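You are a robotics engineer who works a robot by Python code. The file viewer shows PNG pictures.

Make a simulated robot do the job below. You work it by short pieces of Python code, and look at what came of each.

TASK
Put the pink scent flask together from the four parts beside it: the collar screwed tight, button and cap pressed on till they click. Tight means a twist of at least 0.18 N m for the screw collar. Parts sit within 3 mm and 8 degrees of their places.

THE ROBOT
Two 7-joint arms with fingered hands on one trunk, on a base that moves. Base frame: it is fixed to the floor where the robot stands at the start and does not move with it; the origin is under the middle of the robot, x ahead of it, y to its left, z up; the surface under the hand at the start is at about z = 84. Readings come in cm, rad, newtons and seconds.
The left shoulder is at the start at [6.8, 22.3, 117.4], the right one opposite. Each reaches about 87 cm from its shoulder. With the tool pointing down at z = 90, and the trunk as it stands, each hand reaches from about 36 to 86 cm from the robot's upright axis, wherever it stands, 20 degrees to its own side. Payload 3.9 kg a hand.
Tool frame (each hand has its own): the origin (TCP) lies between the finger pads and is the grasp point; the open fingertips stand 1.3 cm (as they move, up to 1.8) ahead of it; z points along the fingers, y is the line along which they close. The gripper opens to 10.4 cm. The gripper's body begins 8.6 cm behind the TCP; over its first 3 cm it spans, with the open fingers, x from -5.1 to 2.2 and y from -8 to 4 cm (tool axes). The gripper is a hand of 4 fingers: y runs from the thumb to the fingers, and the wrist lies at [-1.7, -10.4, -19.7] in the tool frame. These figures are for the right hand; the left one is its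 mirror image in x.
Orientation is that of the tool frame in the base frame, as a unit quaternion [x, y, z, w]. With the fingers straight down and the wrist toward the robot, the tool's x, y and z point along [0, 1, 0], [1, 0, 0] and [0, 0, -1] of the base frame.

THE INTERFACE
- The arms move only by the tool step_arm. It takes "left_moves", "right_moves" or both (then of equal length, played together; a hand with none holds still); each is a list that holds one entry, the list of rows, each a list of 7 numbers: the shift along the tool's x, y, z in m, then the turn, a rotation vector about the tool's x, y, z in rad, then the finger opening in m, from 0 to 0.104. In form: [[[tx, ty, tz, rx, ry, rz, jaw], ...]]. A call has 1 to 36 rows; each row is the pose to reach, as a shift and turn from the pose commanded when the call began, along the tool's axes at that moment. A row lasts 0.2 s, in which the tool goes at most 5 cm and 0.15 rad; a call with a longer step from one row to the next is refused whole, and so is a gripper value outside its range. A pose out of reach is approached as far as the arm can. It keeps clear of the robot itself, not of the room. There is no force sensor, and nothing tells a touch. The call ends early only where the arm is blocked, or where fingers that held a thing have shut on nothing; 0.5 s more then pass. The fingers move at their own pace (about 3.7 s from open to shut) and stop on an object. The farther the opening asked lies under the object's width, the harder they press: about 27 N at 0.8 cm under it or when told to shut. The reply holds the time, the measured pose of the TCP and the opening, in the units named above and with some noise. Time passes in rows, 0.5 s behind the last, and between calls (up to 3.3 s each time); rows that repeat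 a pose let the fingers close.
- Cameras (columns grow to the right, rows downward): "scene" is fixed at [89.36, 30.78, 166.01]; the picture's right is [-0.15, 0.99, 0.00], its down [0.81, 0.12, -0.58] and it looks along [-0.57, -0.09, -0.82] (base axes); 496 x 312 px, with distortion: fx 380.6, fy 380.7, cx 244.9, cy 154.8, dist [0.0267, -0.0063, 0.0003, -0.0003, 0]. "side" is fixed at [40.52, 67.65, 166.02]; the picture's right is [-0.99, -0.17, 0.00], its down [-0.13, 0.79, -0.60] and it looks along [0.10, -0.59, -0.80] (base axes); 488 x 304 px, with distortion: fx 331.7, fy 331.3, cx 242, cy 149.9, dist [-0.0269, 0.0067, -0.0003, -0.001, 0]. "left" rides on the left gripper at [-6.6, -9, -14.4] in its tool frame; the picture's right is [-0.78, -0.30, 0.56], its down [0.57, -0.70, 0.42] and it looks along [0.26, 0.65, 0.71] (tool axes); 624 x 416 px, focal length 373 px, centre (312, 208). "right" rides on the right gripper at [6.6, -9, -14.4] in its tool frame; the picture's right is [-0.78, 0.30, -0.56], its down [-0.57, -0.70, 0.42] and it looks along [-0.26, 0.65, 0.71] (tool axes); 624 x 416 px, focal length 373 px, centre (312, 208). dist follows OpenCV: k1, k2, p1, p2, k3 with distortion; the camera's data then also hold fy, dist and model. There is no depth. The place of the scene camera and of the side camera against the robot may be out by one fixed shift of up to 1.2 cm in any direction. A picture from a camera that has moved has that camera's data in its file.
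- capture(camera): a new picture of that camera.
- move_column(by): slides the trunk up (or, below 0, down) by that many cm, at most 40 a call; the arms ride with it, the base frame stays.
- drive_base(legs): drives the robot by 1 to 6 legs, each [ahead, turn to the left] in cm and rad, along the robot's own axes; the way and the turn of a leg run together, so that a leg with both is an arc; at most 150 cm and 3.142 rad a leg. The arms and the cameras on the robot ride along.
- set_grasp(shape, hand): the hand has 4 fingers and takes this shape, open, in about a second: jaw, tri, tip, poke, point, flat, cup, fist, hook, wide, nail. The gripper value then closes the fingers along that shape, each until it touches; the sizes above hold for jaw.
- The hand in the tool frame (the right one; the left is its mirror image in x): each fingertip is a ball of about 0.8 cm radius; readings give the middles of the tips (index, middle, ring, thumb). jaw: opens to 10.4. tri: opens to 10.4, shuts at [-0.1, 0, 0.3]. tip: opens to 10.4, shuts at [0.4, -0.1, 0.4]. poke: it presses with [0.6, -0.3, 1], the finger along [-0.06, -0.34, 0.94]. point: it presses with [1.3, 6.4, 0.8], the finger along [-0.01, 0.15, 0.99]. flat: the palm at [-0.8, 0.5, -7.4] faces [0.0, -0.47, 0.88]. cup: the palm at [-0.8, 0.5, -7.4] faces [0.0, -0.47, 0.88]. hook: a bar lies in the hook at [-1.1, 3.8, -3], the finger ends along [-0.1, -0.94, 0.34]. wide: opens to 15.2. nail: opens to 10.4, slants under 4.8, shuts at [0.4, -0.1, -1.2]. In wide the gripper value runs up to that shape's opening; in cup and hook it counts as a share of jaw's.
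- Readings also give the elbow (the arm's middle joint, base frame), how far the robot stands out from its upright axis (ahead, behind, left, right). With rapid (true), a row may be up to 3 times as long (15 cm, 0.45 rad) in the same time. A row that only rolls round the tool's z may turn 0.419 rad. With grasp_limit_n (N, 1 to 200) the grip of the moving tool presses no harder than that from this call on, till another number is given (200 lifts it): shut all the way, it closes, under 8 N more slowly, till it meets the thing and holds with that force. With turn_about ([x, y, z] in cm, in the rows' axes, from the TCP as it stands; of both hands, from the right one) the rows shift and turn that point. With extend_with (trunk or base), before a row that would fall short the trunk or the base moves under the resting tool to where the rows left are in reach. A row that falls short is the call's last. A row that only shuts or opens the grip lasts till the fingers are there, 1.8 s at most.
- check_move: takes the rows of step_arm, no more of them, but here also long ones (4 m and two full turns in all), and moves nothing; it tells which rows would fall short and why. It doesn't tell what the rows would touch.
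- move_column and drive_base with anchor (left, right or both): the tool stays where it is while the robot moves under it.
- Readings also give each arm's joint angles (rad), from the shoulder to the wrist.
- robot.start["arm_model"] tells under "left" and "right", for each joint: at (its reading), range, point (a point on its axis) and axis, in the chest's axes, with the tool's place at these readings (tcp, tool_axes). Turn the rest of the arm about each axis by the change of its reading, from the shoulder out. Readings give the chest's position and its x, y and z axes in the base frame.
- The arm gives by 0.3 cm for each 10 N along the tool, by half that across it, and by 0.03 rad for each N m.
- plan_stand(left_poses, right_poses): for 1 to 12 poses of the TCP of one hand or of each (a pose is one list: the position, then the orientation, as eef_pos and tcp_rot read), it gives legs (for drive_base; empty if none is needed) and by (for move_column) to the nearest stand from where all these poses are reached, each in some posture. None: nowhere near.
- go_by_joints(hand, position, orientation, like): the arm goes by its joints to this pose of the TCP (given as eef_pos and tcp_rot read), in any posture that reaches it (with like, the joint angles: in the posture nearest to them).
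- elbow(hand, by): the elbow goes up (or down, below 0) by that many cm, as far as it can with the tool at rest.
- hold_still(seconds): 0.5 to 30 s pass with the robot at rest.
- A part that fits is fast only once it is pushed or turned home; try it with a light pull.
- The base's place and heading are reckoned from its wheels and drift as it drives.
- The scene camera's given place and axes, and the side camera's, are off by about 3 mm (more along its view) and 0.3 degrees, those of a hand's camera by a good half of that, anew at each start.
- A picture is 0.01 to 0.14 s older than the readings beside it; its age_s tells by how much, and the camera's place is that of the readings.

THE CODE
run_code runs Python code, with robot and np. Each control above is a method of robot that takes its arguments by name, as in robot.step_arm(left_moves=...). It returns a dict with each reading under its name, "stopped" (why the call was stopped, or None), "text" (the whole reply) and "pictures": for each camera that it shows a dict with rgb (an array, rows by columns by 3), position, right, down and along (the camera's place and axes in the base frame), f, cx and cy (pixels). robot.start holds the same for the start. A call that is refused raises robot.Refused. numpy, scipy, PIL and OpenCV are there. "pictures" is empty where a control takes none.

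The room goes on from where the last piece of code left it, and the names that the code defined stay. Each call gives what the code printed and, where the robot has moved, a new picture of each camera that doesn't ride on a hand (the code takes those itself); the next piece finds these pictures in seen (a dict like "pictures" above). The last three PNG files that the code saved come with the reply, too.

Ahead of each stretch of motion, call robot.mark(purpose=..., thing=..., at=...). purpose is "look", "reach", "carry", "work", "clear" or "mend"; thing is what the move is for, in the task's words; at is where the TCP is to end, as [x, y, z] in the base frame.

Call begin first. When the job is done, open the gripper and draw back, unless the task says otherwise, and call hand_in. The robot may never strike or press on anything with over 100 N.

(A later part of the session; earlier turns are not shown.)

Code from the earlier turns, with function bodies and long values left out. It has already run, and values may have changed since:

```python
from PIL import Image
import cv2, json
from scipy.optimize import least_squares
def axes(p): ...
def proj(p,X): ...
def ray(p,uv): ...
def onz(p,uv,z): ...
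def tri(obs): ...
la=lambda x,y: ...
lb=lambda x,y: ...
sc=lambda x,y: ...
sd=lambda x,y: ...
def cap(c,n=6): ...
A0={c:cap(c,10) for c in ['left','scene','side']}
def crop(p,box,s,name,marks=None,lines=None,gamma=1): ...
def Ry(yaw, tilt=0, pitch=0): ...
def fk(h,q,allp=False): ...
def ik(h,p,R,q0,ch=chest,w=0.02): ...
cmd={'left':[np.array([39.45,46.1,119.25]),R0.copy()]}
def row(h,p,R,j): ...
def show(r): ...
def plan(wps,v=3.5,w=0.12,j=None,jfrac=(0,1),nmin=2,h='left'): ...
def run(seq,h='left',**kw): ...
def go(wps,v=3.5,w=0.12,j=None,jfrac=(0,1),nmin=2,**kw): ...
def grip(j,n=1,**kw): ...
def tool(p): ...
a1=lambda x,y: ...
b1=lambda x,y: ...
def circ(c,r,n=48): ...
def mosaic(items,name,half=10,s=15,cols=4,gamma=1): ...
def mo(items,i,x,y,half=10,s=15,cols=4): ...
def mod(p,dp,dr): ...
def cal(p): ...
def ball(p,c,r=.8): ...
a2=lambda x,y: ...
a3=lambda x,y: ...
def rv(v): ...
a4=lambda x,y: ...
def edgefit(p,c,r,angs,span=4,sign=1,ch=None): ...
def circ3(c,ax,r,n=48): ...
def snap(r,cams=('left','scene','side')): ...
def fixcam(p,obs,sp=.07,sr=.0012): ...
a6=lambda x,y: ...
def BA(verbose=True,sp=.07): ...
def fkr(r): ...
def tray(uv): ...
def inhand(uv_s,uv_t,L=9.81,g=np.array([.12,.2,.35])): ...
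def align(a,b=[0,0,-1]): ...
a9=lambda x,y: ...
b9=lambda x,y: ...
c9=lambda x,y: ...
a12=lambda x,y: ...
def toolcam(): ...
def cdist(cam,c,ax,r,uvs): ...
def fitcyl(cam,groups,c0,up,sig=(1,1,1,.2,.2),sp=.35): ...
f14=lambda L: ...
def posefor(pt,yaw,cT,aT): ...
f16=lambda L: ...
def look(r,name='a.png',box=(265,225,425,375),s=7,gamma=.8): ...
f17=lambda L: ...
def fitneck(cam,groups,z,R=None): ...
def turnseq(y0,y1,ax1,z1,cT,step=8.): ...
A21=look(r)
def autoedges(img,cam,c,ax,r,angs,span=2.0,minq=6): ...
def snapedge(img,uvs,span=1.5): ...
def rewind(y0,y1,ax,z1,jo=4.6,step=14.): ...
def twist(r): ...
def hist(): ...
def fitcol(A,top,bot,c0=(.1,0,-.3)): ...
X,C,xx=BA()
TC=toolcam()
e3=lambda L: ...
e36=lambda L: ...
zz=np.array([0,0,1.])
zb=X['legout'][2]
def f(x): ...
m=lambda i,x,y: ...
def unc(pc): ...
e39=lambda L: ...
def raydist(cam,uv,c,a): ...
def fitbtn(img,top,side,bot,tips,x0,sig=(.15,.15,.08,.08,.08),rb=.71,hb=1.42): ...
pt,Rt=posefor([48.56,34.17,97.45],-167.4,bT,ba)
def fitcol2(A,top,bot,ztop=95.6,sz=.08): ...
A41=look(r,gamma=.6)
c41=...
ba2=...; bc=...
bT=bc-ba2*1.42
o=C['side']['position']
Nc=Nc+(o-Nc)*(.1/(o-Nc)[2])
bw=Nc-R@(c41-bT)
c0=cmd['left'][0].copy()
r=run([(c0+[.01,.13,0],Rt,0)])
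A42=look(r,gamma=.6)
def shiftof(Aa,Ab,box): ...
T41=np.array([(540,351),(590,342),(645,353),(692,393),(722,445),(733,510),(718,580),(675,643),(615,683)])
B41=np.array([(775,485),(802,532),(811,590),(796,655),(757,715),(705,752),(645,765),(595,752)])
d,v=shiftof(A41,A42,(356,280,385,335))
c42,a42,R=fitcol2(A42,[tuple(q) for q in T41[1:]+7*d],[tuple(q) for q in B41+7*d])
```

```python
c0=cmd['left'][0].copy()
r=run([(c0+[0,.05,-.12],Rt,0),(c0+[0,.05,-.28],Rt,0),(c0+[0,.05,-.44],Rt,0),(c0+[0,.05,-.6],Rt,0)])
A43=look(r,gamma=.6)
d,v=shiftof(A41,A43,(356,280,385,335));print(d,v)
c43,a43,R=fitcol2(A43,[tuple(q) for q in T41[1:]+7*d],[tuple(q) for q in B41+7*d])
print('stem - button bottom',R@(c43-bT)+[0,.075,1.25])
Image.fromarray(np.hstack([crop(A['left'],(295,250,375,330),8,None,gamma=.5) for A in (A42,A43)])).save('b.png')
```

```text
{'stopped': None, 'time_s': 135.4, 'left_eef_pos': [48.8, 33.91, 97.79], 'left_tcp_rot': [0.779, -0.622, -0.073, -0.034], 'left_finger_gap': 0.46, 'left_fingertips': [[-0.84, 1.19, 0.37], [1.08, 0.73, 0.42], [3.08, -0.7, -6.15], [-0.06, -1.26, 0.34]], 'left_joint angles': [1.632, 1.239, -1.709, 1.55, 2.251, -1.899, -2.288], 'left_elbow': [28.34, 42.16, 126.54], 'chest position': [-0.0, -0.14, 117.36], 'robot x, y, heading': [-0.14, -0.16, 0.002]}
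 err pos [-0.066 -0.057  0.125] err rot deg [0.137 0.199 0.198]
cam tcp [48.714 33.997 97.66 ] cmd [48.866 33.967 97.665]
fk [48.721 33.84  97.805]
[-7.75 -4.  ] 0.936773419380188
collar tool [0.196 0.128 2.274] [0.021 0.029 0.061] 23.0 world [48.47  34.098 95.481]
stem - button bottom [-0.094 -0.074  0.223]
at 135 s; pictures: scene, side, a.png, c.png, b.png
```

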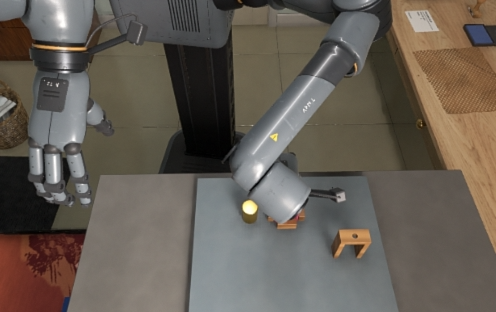

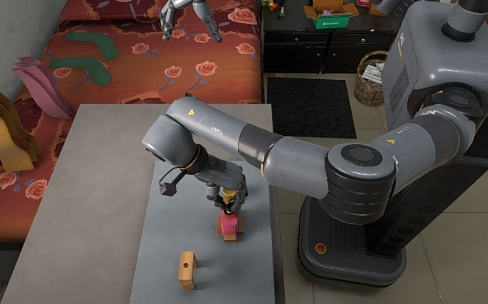

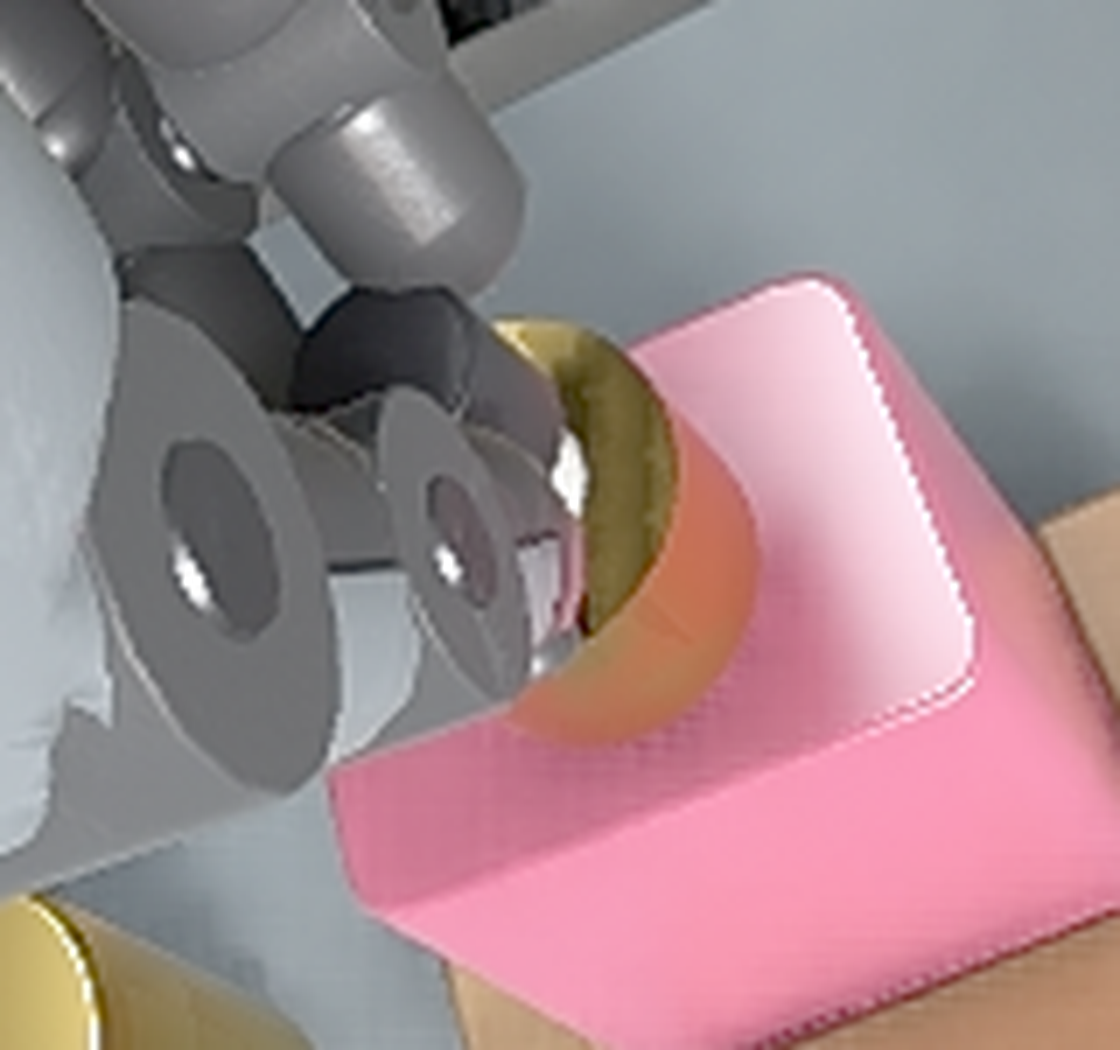

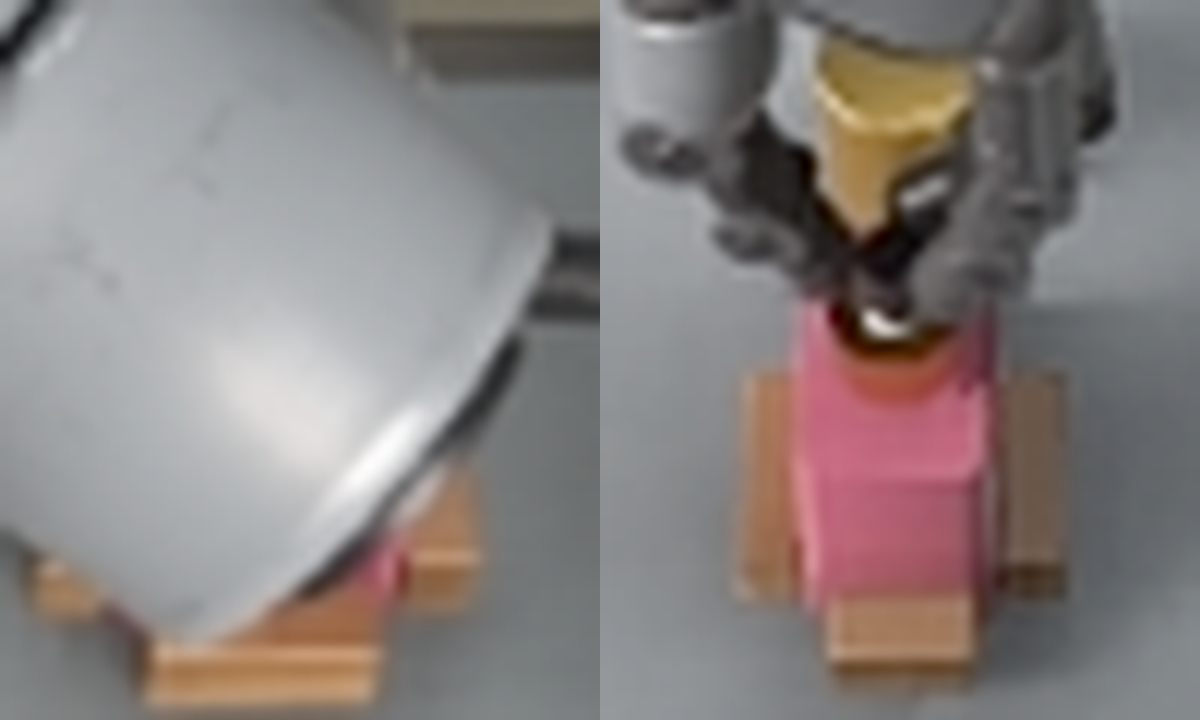

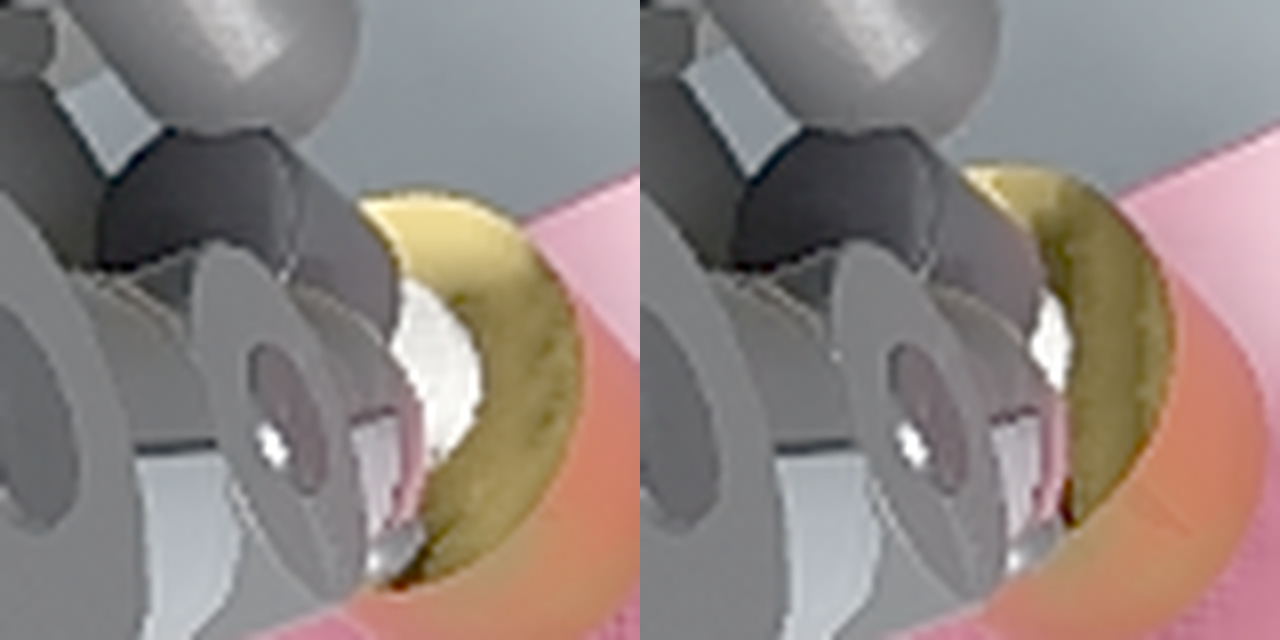

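```python
c0=cmd['left'][0].copy()
robot.mark(purpose='work',thing='button',at=[float(v) for v in c0-[0,0,.7]])
r=run([(c0+[0,0,-.2],Rt,0),(c0+[0,0,-.4],Rt,0),(c0+[0,0,-.55],Rt,0),(c0+[0,0,-.7],Rt,0)],grasp_limit_n=8)
A44=look(r,gamma=.6)
d,v=shiftof(A43,A44,(385,265,410,330));print(d,v)
Image.fromarray(np.hstack([crop(A['left'],(290,245,375,330),8,None,gamma=.5) for A in (A43,A44)])).save('b.png')
```

```text
{'stopped': None, 'time_s': 136.4, 'left_eef_pos': [48.78, 34.01, 97.44], 'left_tcp_rot': [0.779, -0.622, -0.072, -0.036], 'left_finger_gap': 0.5, 'left_fingertips': [[-0.77, 1.16, 0.43], [1.11, 0.44, 0.33], [2.99, -0.41, -6.38], [0.0, -1.24, 0.3]], 'left_joint angles': [1.623, 1.234, -1.707, 1.546, 2.244, -1.892, -2.29], 'left_elbow': [28.55, 42.18, 126.53], 'chest position': [-0.13, -0.07, 117.4], 'robot x, y, heading': [-0.14, -0.16, 0.002]}
 err pos [-0.086  0.043  0.475] err rot deg [ 0.244 -0.033  0.177]
cam tcp [48.724 34.088 97.371] cmd [48.866 33.967 96.965]
fk [48.719 33.934 97.488]
[-2.    -2.125] 0.9953755140304565
at 136 s; pictures: scene, side, a.png, c.png, b.png
```

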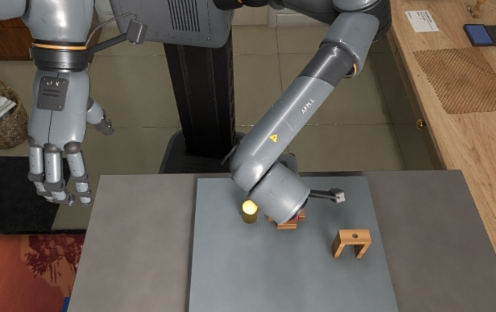

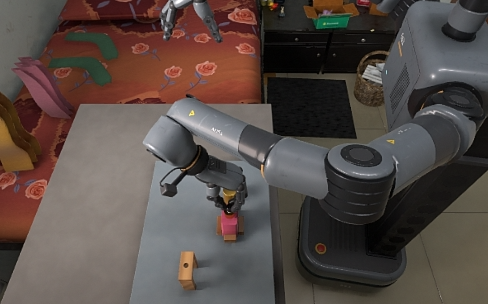

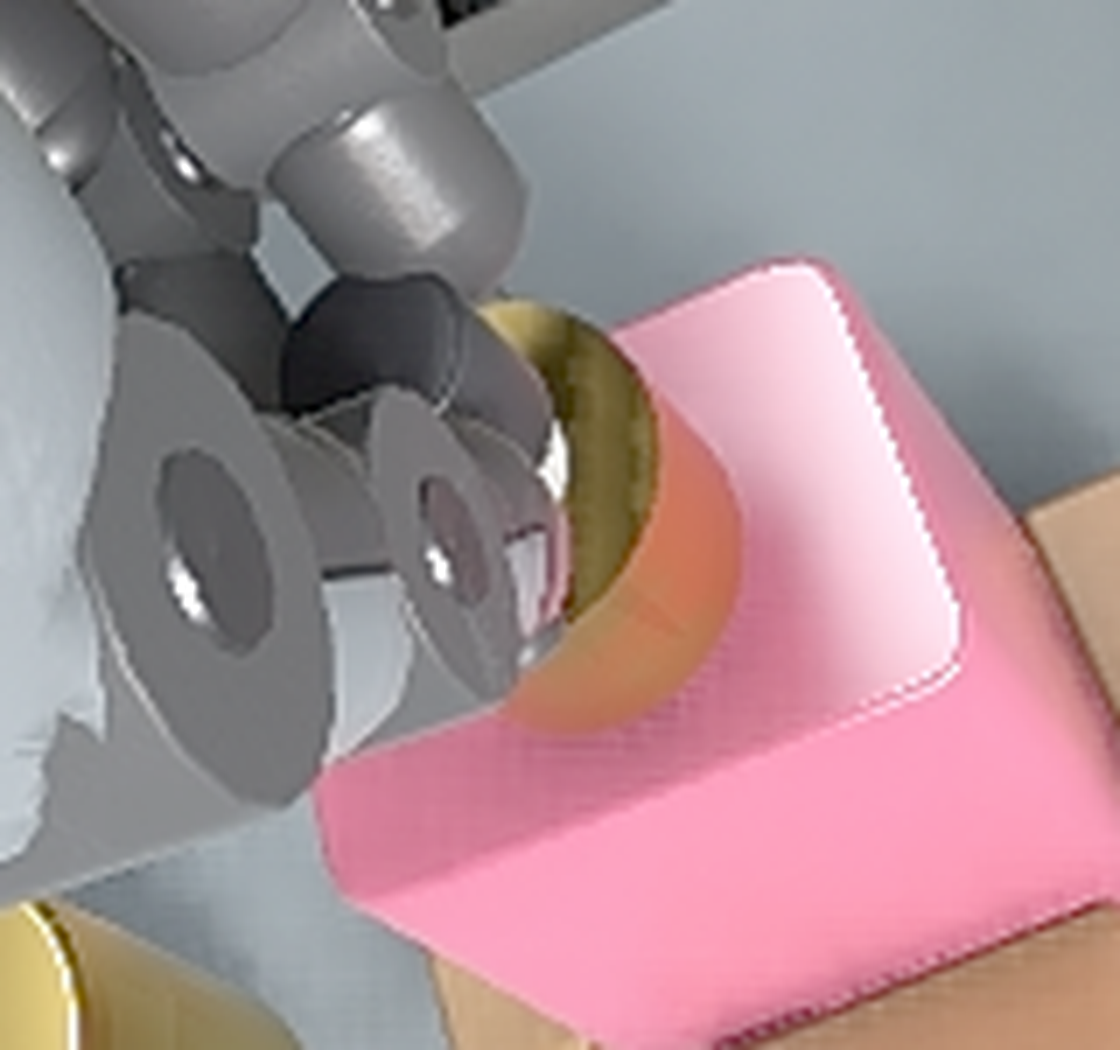

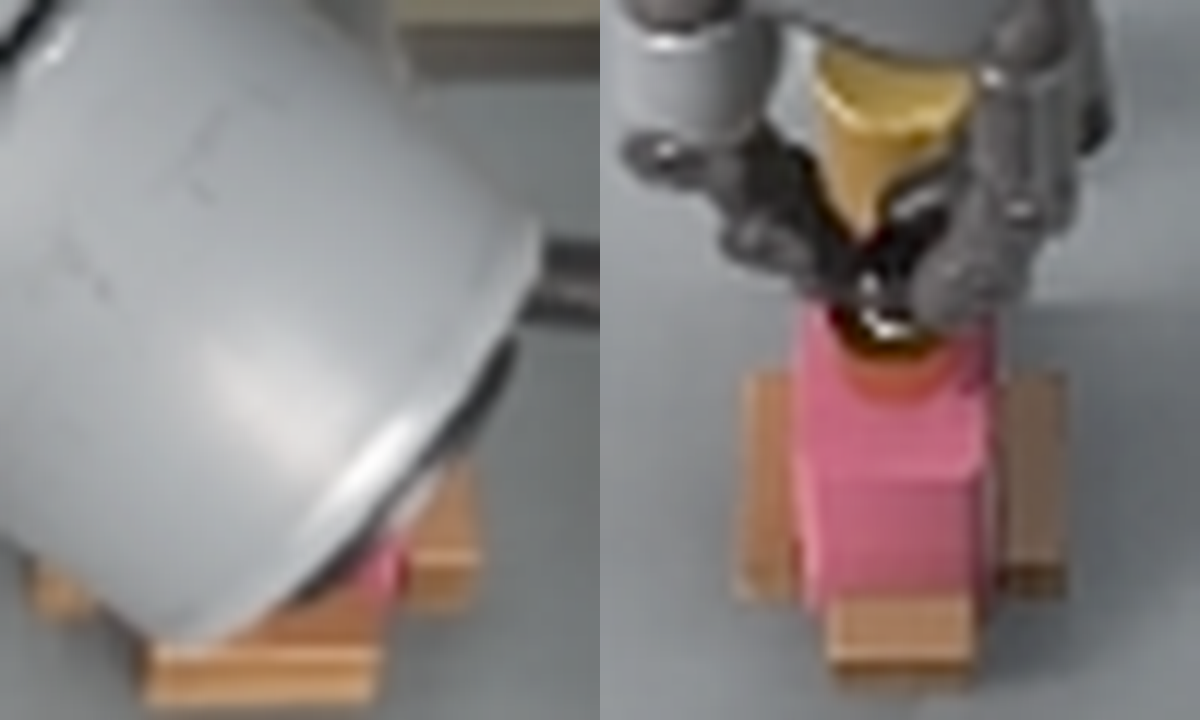

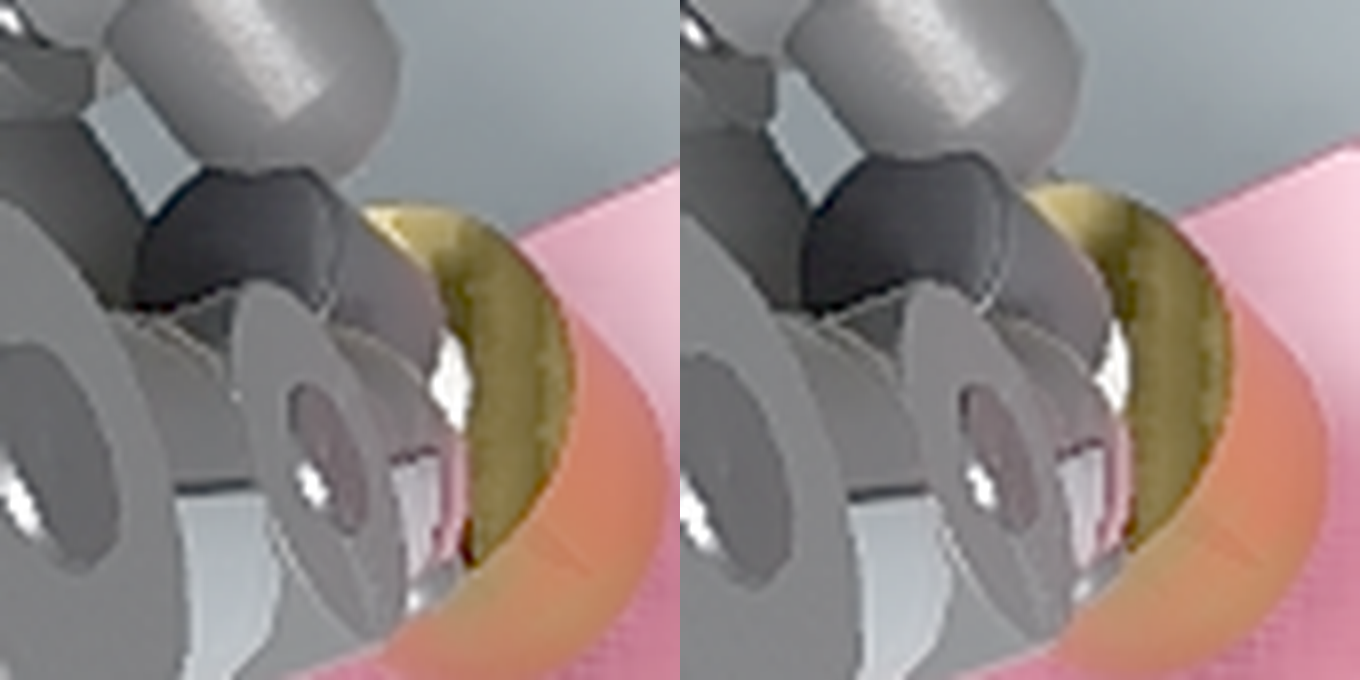

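```python
c0=cmd['left'][0].copy()
robot.mark(purpose='work',thing='button',at=[float(v) for v in c0+[0,0,.85]])
r=run([(c0+[0,0,.3],Rt,0),(c0+[0,0,.6],Rt,0),(c0+[0,0,.85],Rt,0)])
A45=look(r,gamma=.6)
print('flask',shiftof(A44,A45,(372,255,405,330)),'nest',shiftof(A44,A45,(420,280,460,330)),'button',shiftof(A44,A45,(303,260,335,278)))
Image.fromarray(np.hstack([crop(A['left'],(290,245,375,330),8,None,gamma=.5) for A in (A44,A45)])).save('b.png')
```

```text
{'stopped': None, 'time_s': 137.5, 'left_eef_pos': [48.81, 34.05, 97.76], 'left_tcp_rot': [0.779, -0.622, -0.072, -0.034], 'left_finger_gap': 0.53, 'left_fingertips': [[-0.73, 1.21, 0.42], [1.13, 0.69, 0.34], [2.99, -0.41, -6.38], [0.0, -1.24, 0.3]], 'left_joint angles': [1.627, 1.243, -1.7, 1.553, 2.25, -1.901, -2.285], 'left_elbow': [28.26, 42.16, 126.29], 'chest position': [-0.02, 0.03, 117.3], 'robot x, y, heading': [-0.14, -0.16, 0.002]}
 err pos [-0.056  0.083 -0.055] err rot deg [0.066 0.11  0.194]
cam tcp [48.728 33.891 97.808] cmd [48.866 33.967 97.815]
fk [48.66  33.983 97.778]
flask (array([1.   , 1.125]), 0.984782338142395) nest (array([1.875, 1.875]), 0.9899221658706665) button (array([1.   , 1.375]), 0.9585074186325073)
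at 138 s; pictures: scene, side, a.png, c.png, b.png
```

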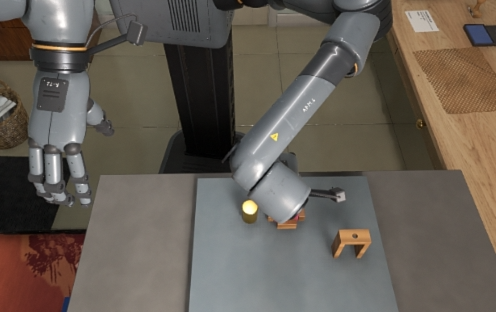

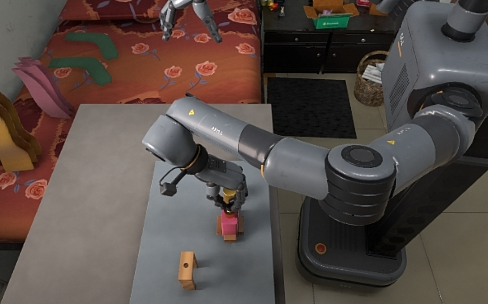

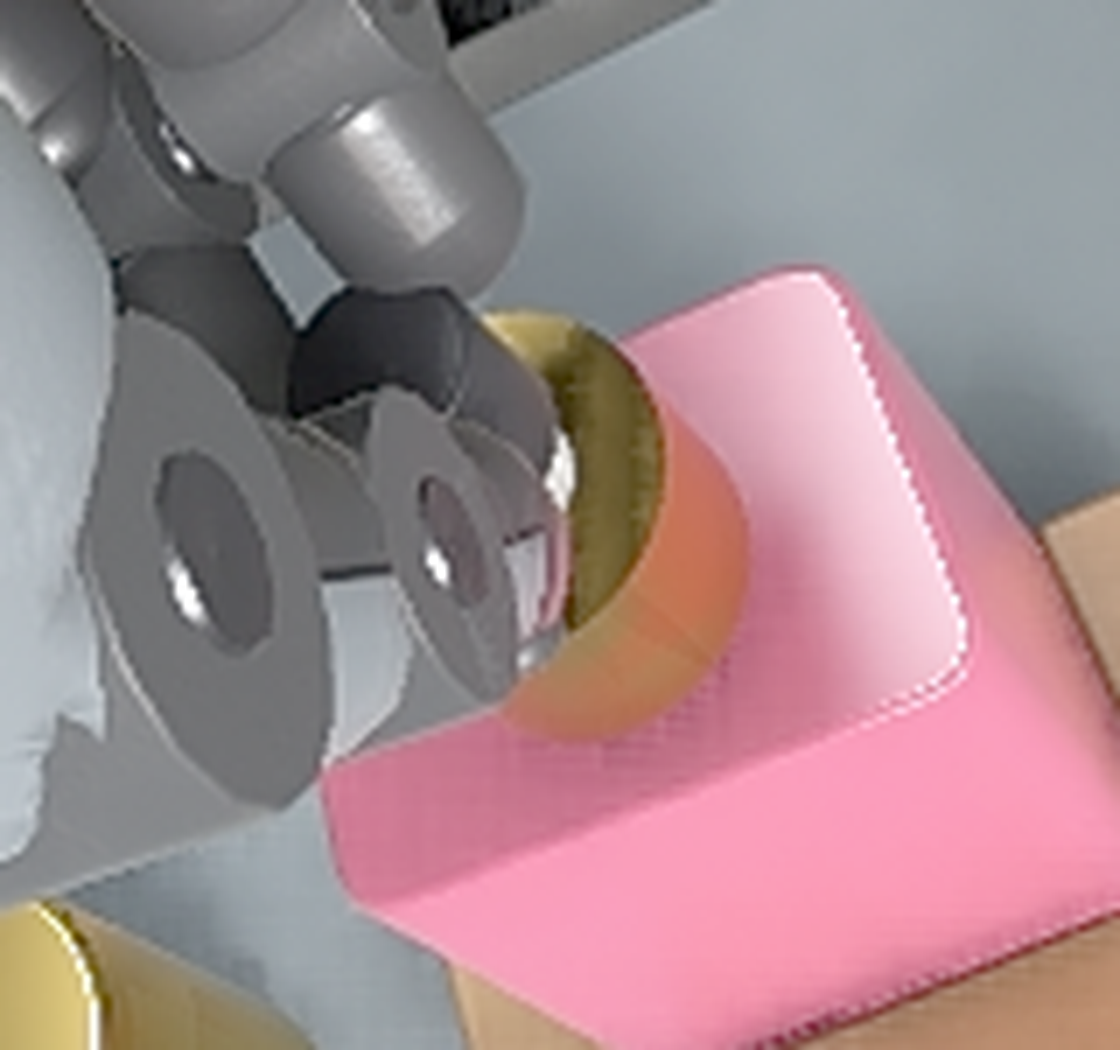

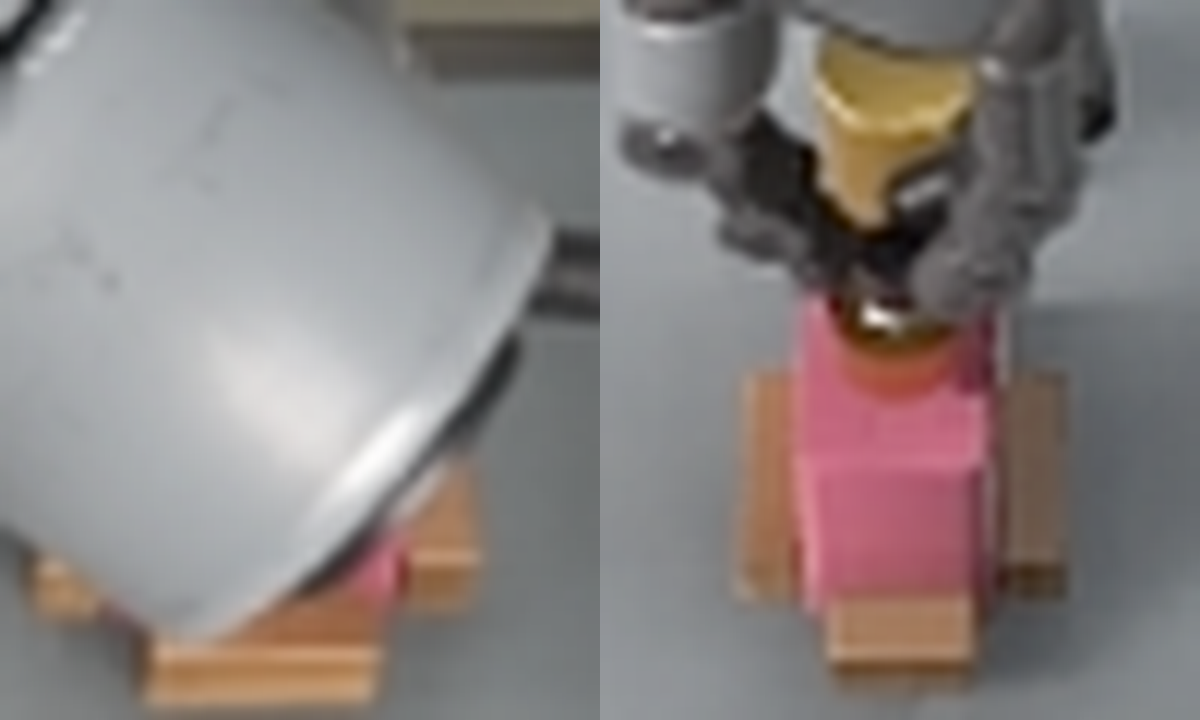

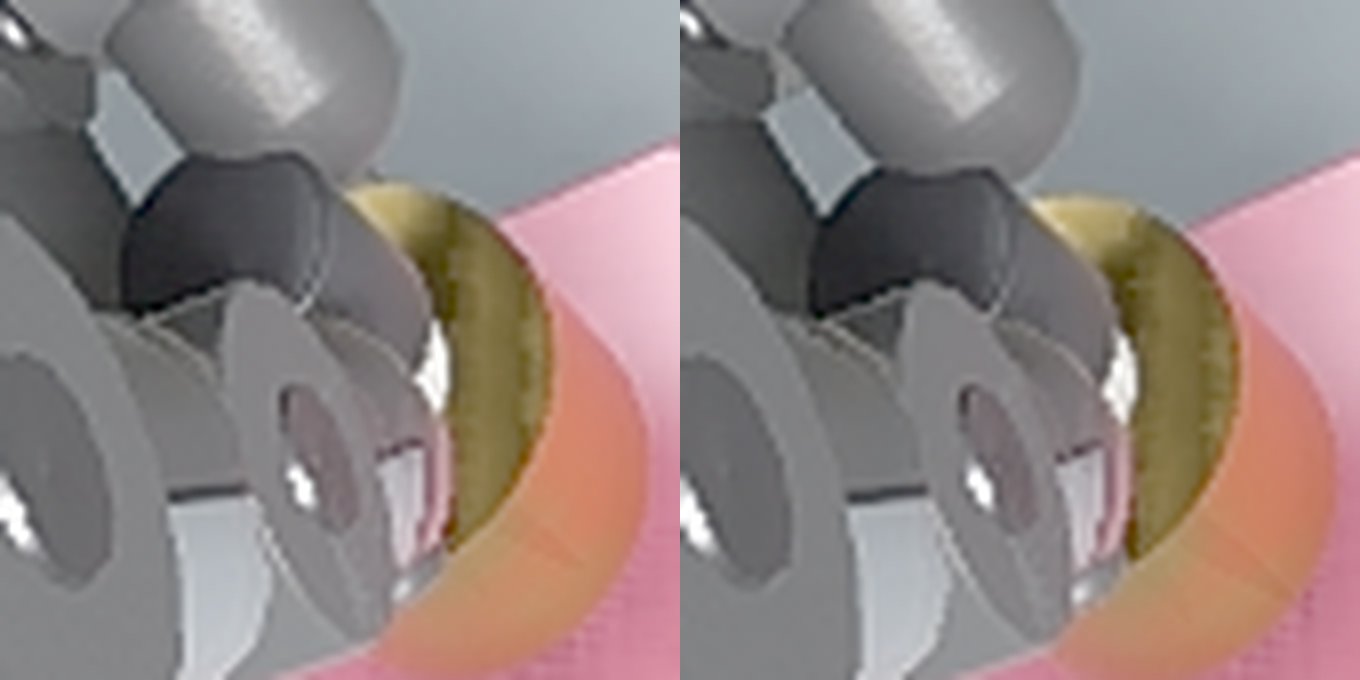

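```python
c0=cmd['left'][0].copy()
robot.mark(purpose='work',thing='button',at=[float(v) for v in c0-[0,0,1.15]])
r=run([(c0-[0,0,.35],Rt,0),(c0-[0,0,.7],Rt,0),(c0-[0,0,1.0],Rt,0),(c0-[0,0,1.15],Rt,0)],grasp_limit_n=11)
A46=snap(r,['left'])
print('collar',shiftof(A44,A46,(345,265,375,325)),'button',shiftof(A44,A46,(303,262,333,279)))
robot.mark(purpose='clear',thing='button',at=[float(v) for v in c0+[0,0,2.2]])
r=run([(c0-[0,0,.55],Rt,0),(c0-[0,0,.55],Rt,2.8),(c0+[0,0,.5],Rt,3.3),(c0+[0,0,2.2],Rt,3.8)])
A47=look(r,box=(290,245,430,385),s=8,gamma=.6)
Image.fromarray(np.hstack([crop(A['left'],(290,245,375,330),8,None,gamma=.5) for A in (A44,A46)])).save('b.png')
```

```text
{'stopped': None, 'time_s': 138.8, 'left_eef_pos': [48.8, 33.95, 97.43], 'left_tcp_rot': [0.779, -0.622, -0.072, -0.037], 'left_finger_gap': 0.53, 'left_fingertips': [[-0.73, 1.21, 0.42], [1.06, 0.58, 0.35], [2.99, -0.41, -6.38], [-0.09, -1.15, 0.2]], 'left_joint angles': [1.614, 1.234, -1.696, 1.545, 2.239, -1.894, -2.288], 'left_elbow': [28.64, 41.88, 126.3], 'chest position': [-0.01, 0.06, 117.36], 'robot x, y, heading': [-0.14, -0.16, 0.002]}
 err pos [-0.066 -0.017  0.765] err rot deg [ 0.333 -0.105  0.169]
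cam tcp [48.771 33.939 97.327] cmd [48.866 33.967 96.665]
collar (array([-0.5, -2. ]), 0.9927505850791931) button (array([-1.125, -1.375]), 0.9611903429031372)
{'stopped': None, 'time_s': 141.1, 'left_eef_pos': [48.92, 34.01, 100.05], 'left_tcp_rot': [0.779, -0.622, -0.07, -0.035], 'left_finger_gap': 3.65, 'left_fingertips': [[-0.86, 2.67, 0.41], [1.12, 2.72, 0.4], [3.01, -0.71, -5.47], [-0.01, -2.72, 0.34]], 'left_joint angles': [1.672, 1.253, -1.707, 1.548, 2.276, -1.937, -2.279], 'left_elbow': [27.96, 42.28, 127.49], 'chest position': [0.04, 0.05, 117.37], 'robot x, y, heading': [-0.14, -0.16, 0.002]}
 err pos [0.054 0.043 0.035] err rot deg [ 0.012 -0.14   0.178]
cam tcp [48.689 34.107 99.926] cmd [ 48.866  33.967 100.015]
fk [ 48.783  34.038 100.01 ]
at 141 s; pictures: scene, side, a.png, c.png, b.png
```

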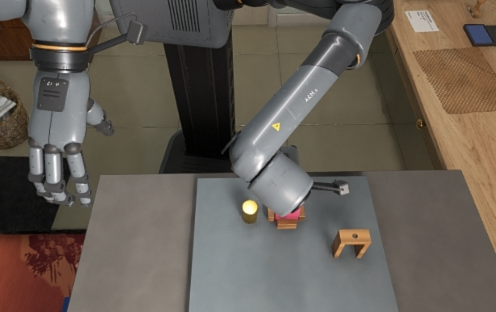

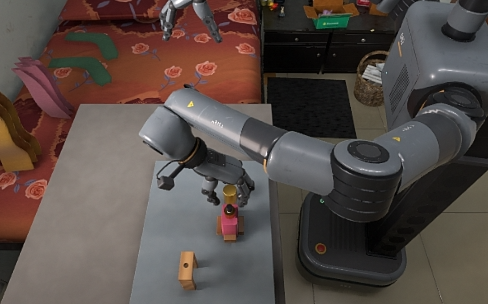

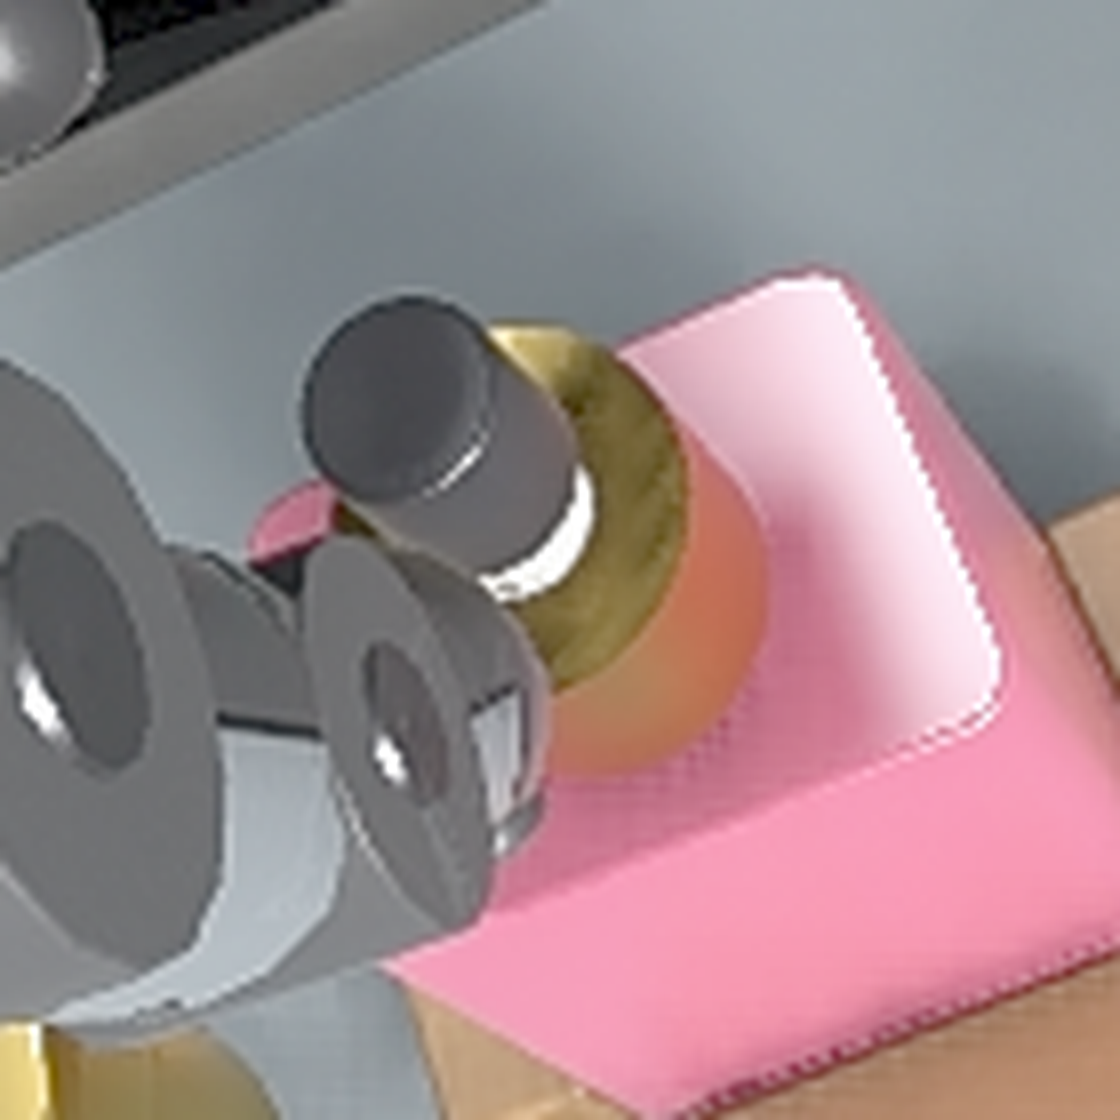

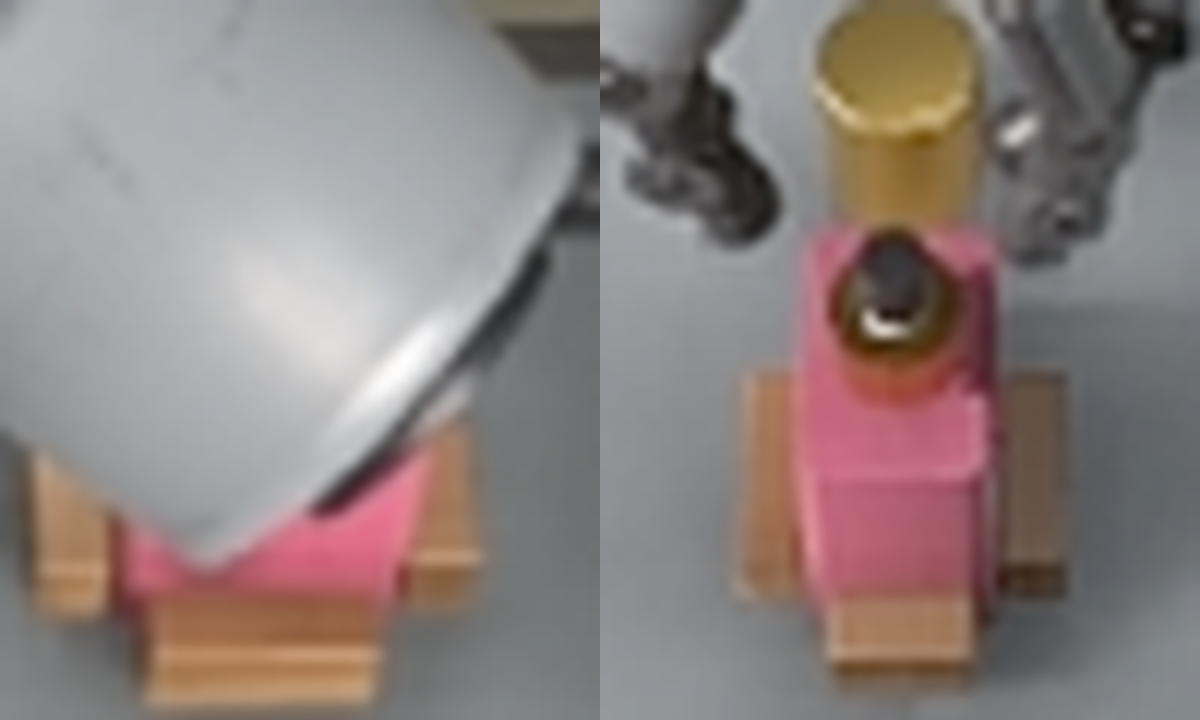

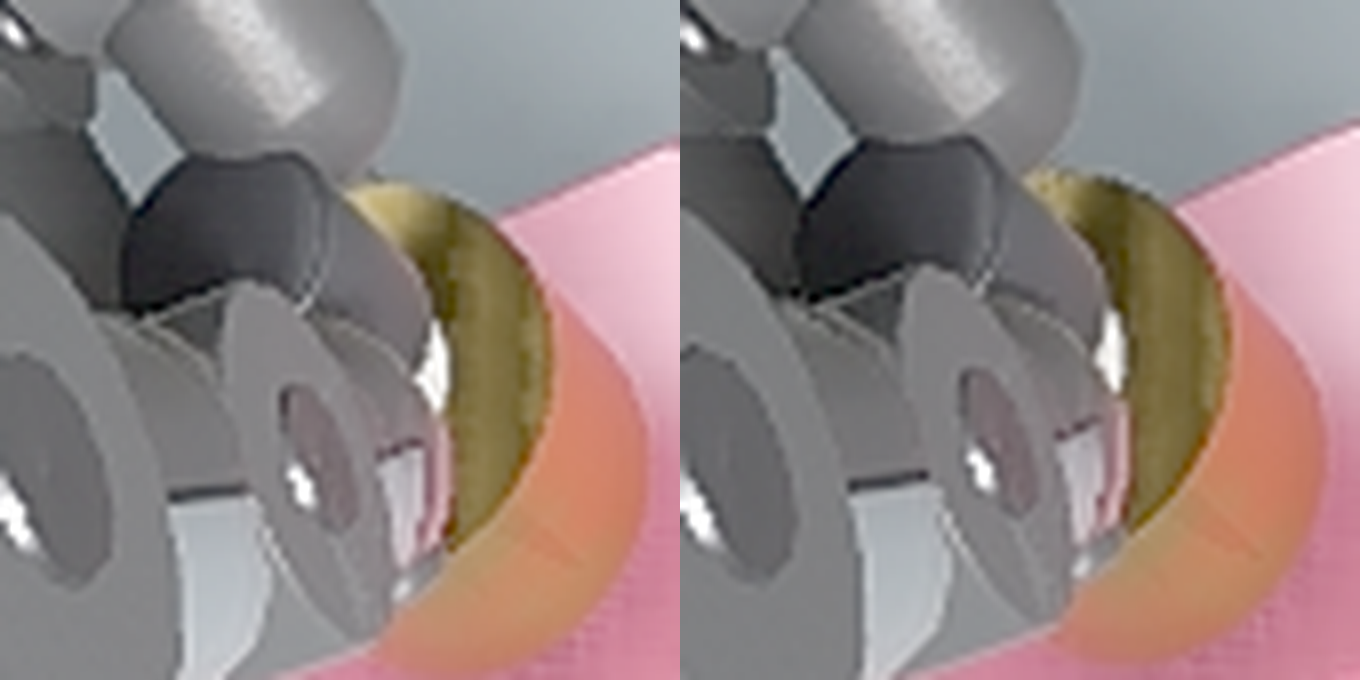

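```python
e21=lambda L:[np.array([x/2,y/2]) for x,y in L]
t21=snapedge(A21['left']['rgb'],e21([(712,396),(707,375),(713,352),(729,330),(750,318),(772,315),(792,321)]));b21=snapedge(A21['left']['rgb'],e21([(856,402),(857,422),(848,445),(830,461),(808,467),(790,463)]))
t0=snapedge(A0['left']['rgb'],[lb(*q) for q in [(655,130),(705,88),(785,70),(860,90),(910,135)]]);b0=snapedge(A0['left']['rgb'],[lb(*q) for q in [(918,340),(875,388),(795,410),(720,395),(670,355)]])
def f(x):
    b=np.r_[x[:2],zb];t_=b+zz*x[3]
    return np.r_[cdist(C['L21'],t_,zz,x[2],t21),cdist(C['L21'],b,zz,x[2],b21),cdist(C['left'],t_,zz,x[2],t0),cdist(C['left'],b,zz,x[2],b0)]
s=least_squares(f,[50.2,26,1.6,4.7]);print(s.x,np.std(s.fun));Kx=s.x;rk,hk=Kx[2:]
Rk=Ry(-165);gk=np.array([.12,0,0]);off=np.array([-.12,.04,.03])
pk=np.r_[Kx[:2],89.75]-Rk@gk-off
seq=plan([([49.7,29,99.3],Ry(-166,-4)),(pk+[0,.2,6],Rk),(pk+[0,0,3],Rk,2.5)],j=5.0,jfrac=(0,.6))
txt=robot.check_move(left_moves=[[[float(x) for x in row('left',*s_)] for s_ in seq+[(pk,Rk,5)]]])['text'];print(txt)
assert 'every row is in reach' in txt
robot.mark(purpose='reach',thing='cap',at=[float(v) for v in pk])
r=run(seq)
A48=look(r,gamma=.8)
```

```text
[50.2   26.034  1.757  4.888] 0.31608139802249524
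every row is in reach
left fingertips at the last pose, as now bent (base frame): [[47.3, 26.2, 89.3], [47.8, 24.3, 89.3], [51.6, 23.4, 95.1], [52.8, 26.8, 89.4]]
{'stopped': None, 'time_s': 142.6, 'left_eef_pos': [50.16, 25.82, 92.64], 'left_tcp_rot': [0.793, -0.609, -0.003, -0.001], 'left_finger_gap': 4.89, 'left_fingertips': [[-1.04, 3.33, 0.47], [1.19, 3.27, 0.38], [3.01, -0.71, -5.47], [-0.02, -3.4, 0.36]], 'left_joint angles': [1.566, 1.134, -1.67, 1.56, 2.309, -1.681, -2.253], 'left_elbow': [30.73, 40.38, 124.59], 'chest position': [0.07, 0.03, 117.39], 'robot x, y, heading': [-0.14, -0.16, 0.002]}
 err pos [-0.129 -0.29  -0.08 ] err rot deg [ 0.3    0.203 -0.046]
cam tcp [50.252 25.978 92.698] cmd [50.289 26.11  92.72 ]
fk [50.191 25.832 92.858]
at 143 s; pictures: scene, side, a.png, c.png
```

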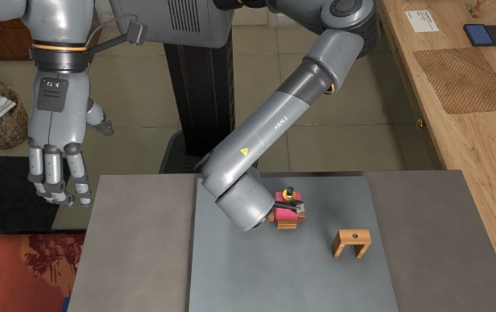

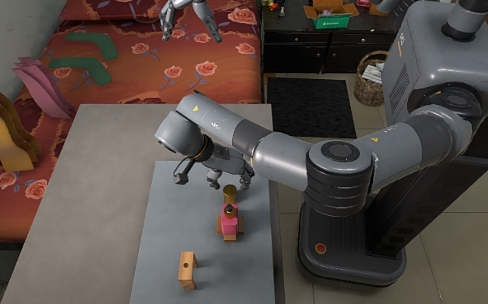

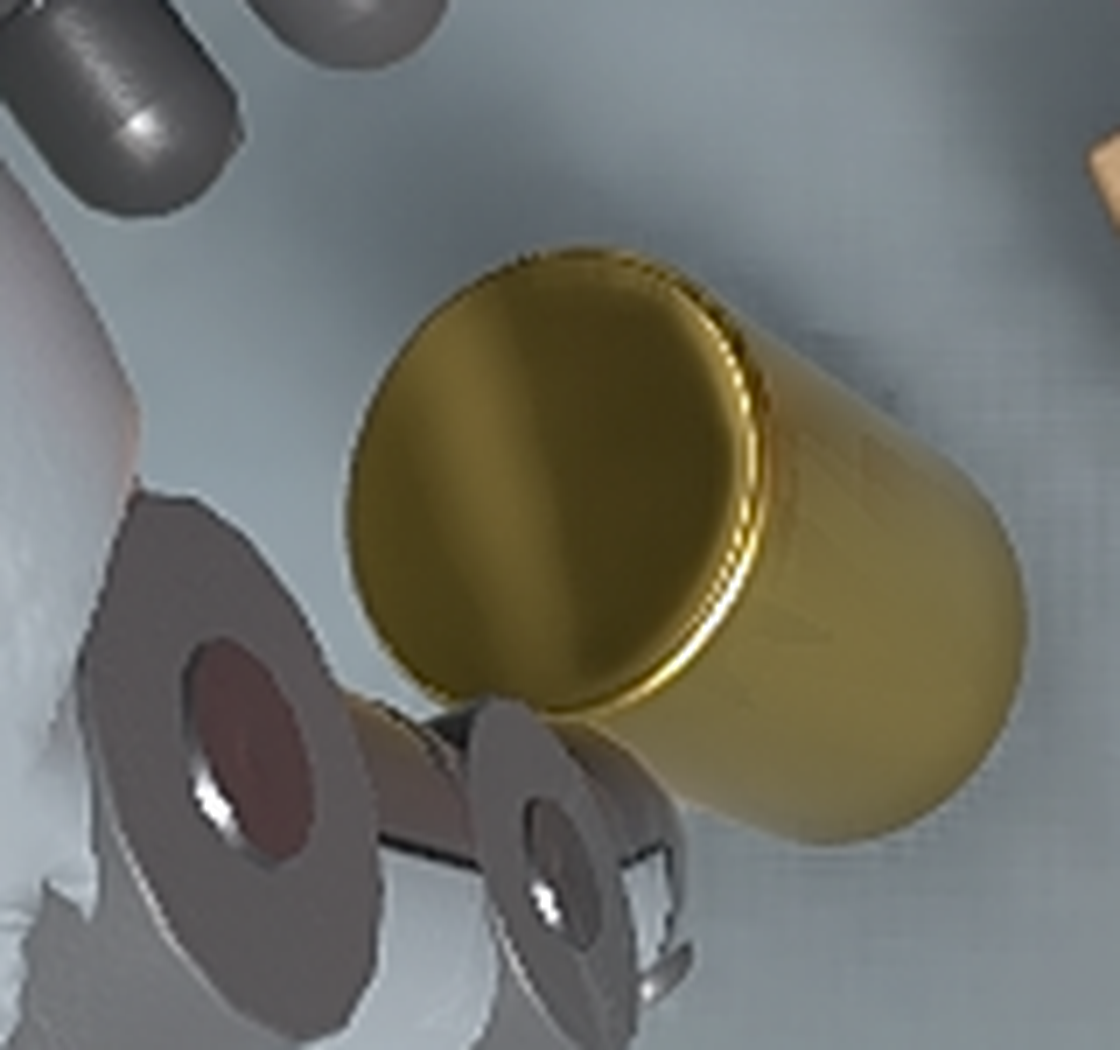

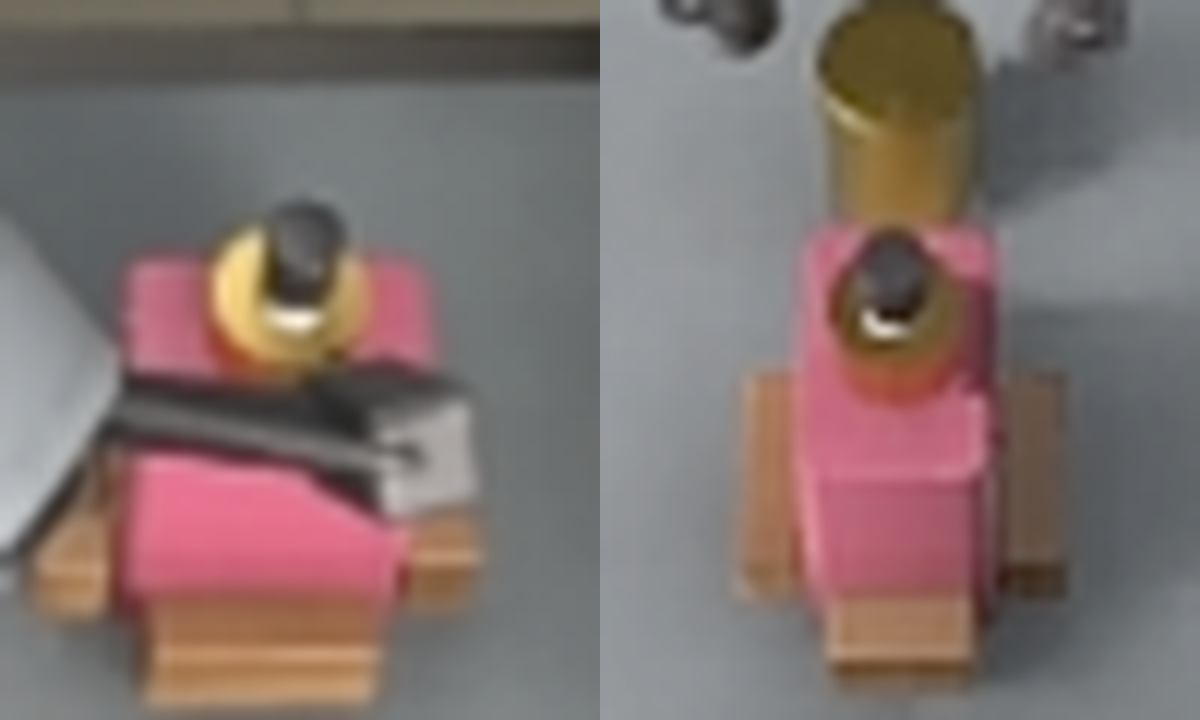

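```python
t48=snapedge(A48['left']['rgb'],f17([(435,693),(385,645),(352,570),(348,490),(372,405),(425,325),(495,268),(575,246),(650,259)]))
b48=snapedge(A48['left']['rgb'],f17([(985,505),(1015,560),(1028,625),(1013,705),(968,778),(900,832),(835,846),(780,832)]))
t,R=tool(A48['left']);tz=92.72;a=R.T@zz
f=lambda x:np.r_[(tz+(R@x[:3])[2]-x[4]-zb)/.06,cdist(TC,x[:3],a,x[3],t48)/.35,cdist(TC,x[:3]-a*x[4],a,x[3],b48)/.35]
s=least_squares(f,[0,0,1.9,1.75,4.85]);print(s.x,s.cost);kT=s.x[:3];rk,hk=s.x[3:]
dl=R@np.r_[(kT-np.array([.1,.05,0]))[:2],0];print(dl);assert np.linalg.norm(dl)<.5
pk=cmd['left'][0]+dl*.8;pk[2]=89.72
seq=plan([(pk,Rk)],v=1.5);seq+=[(pk,Rk,0.)]*2
r=run(seq,grasp_limit_n=6)
A49=look(r,box=(250,205,420,365),s=7)
```

```text
[-0.257 -0.17   1.887  1.745  4.868] 4.130915219491041
[0.121 0.402 0.001]
{'stopped': None, 'time_s': 145.6, 'left_eef_pos': [50.41, 26.31, 89.84], 'left_tcp_rot': [0.792, -0.611, -0.003, -0.002], 'left_finger_gap': 2.98, 'left_fingertips': [[-0.93, 2.0, 0.28], [1.12, 2.05, 0.36], [3.02, -0.73, -5.88], [-0.01, -2.53, 0.26]], 'left_joint angles': [1.508, 1.107, -1.674, 1.531, 2.271, -1.644, -2.283], 'left_elbow': [31.14, 40.17, 123.38], 'chest position': [0.05, 0.04, 117.38], 'robot x, y, heading': [-0.14, -0.16, 0.002]}
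 err pos [ 0.024 -0.121  0.12 ] err rot deg [ 0.391  0.133 -0.298]
cam tcp [50.187 26.498 89.776] cmd [50.386 26.431 89.72 ]
fk [50.275 26.369 89.786]
at 146 s; pictures: scene, side, a.png, c.png
```

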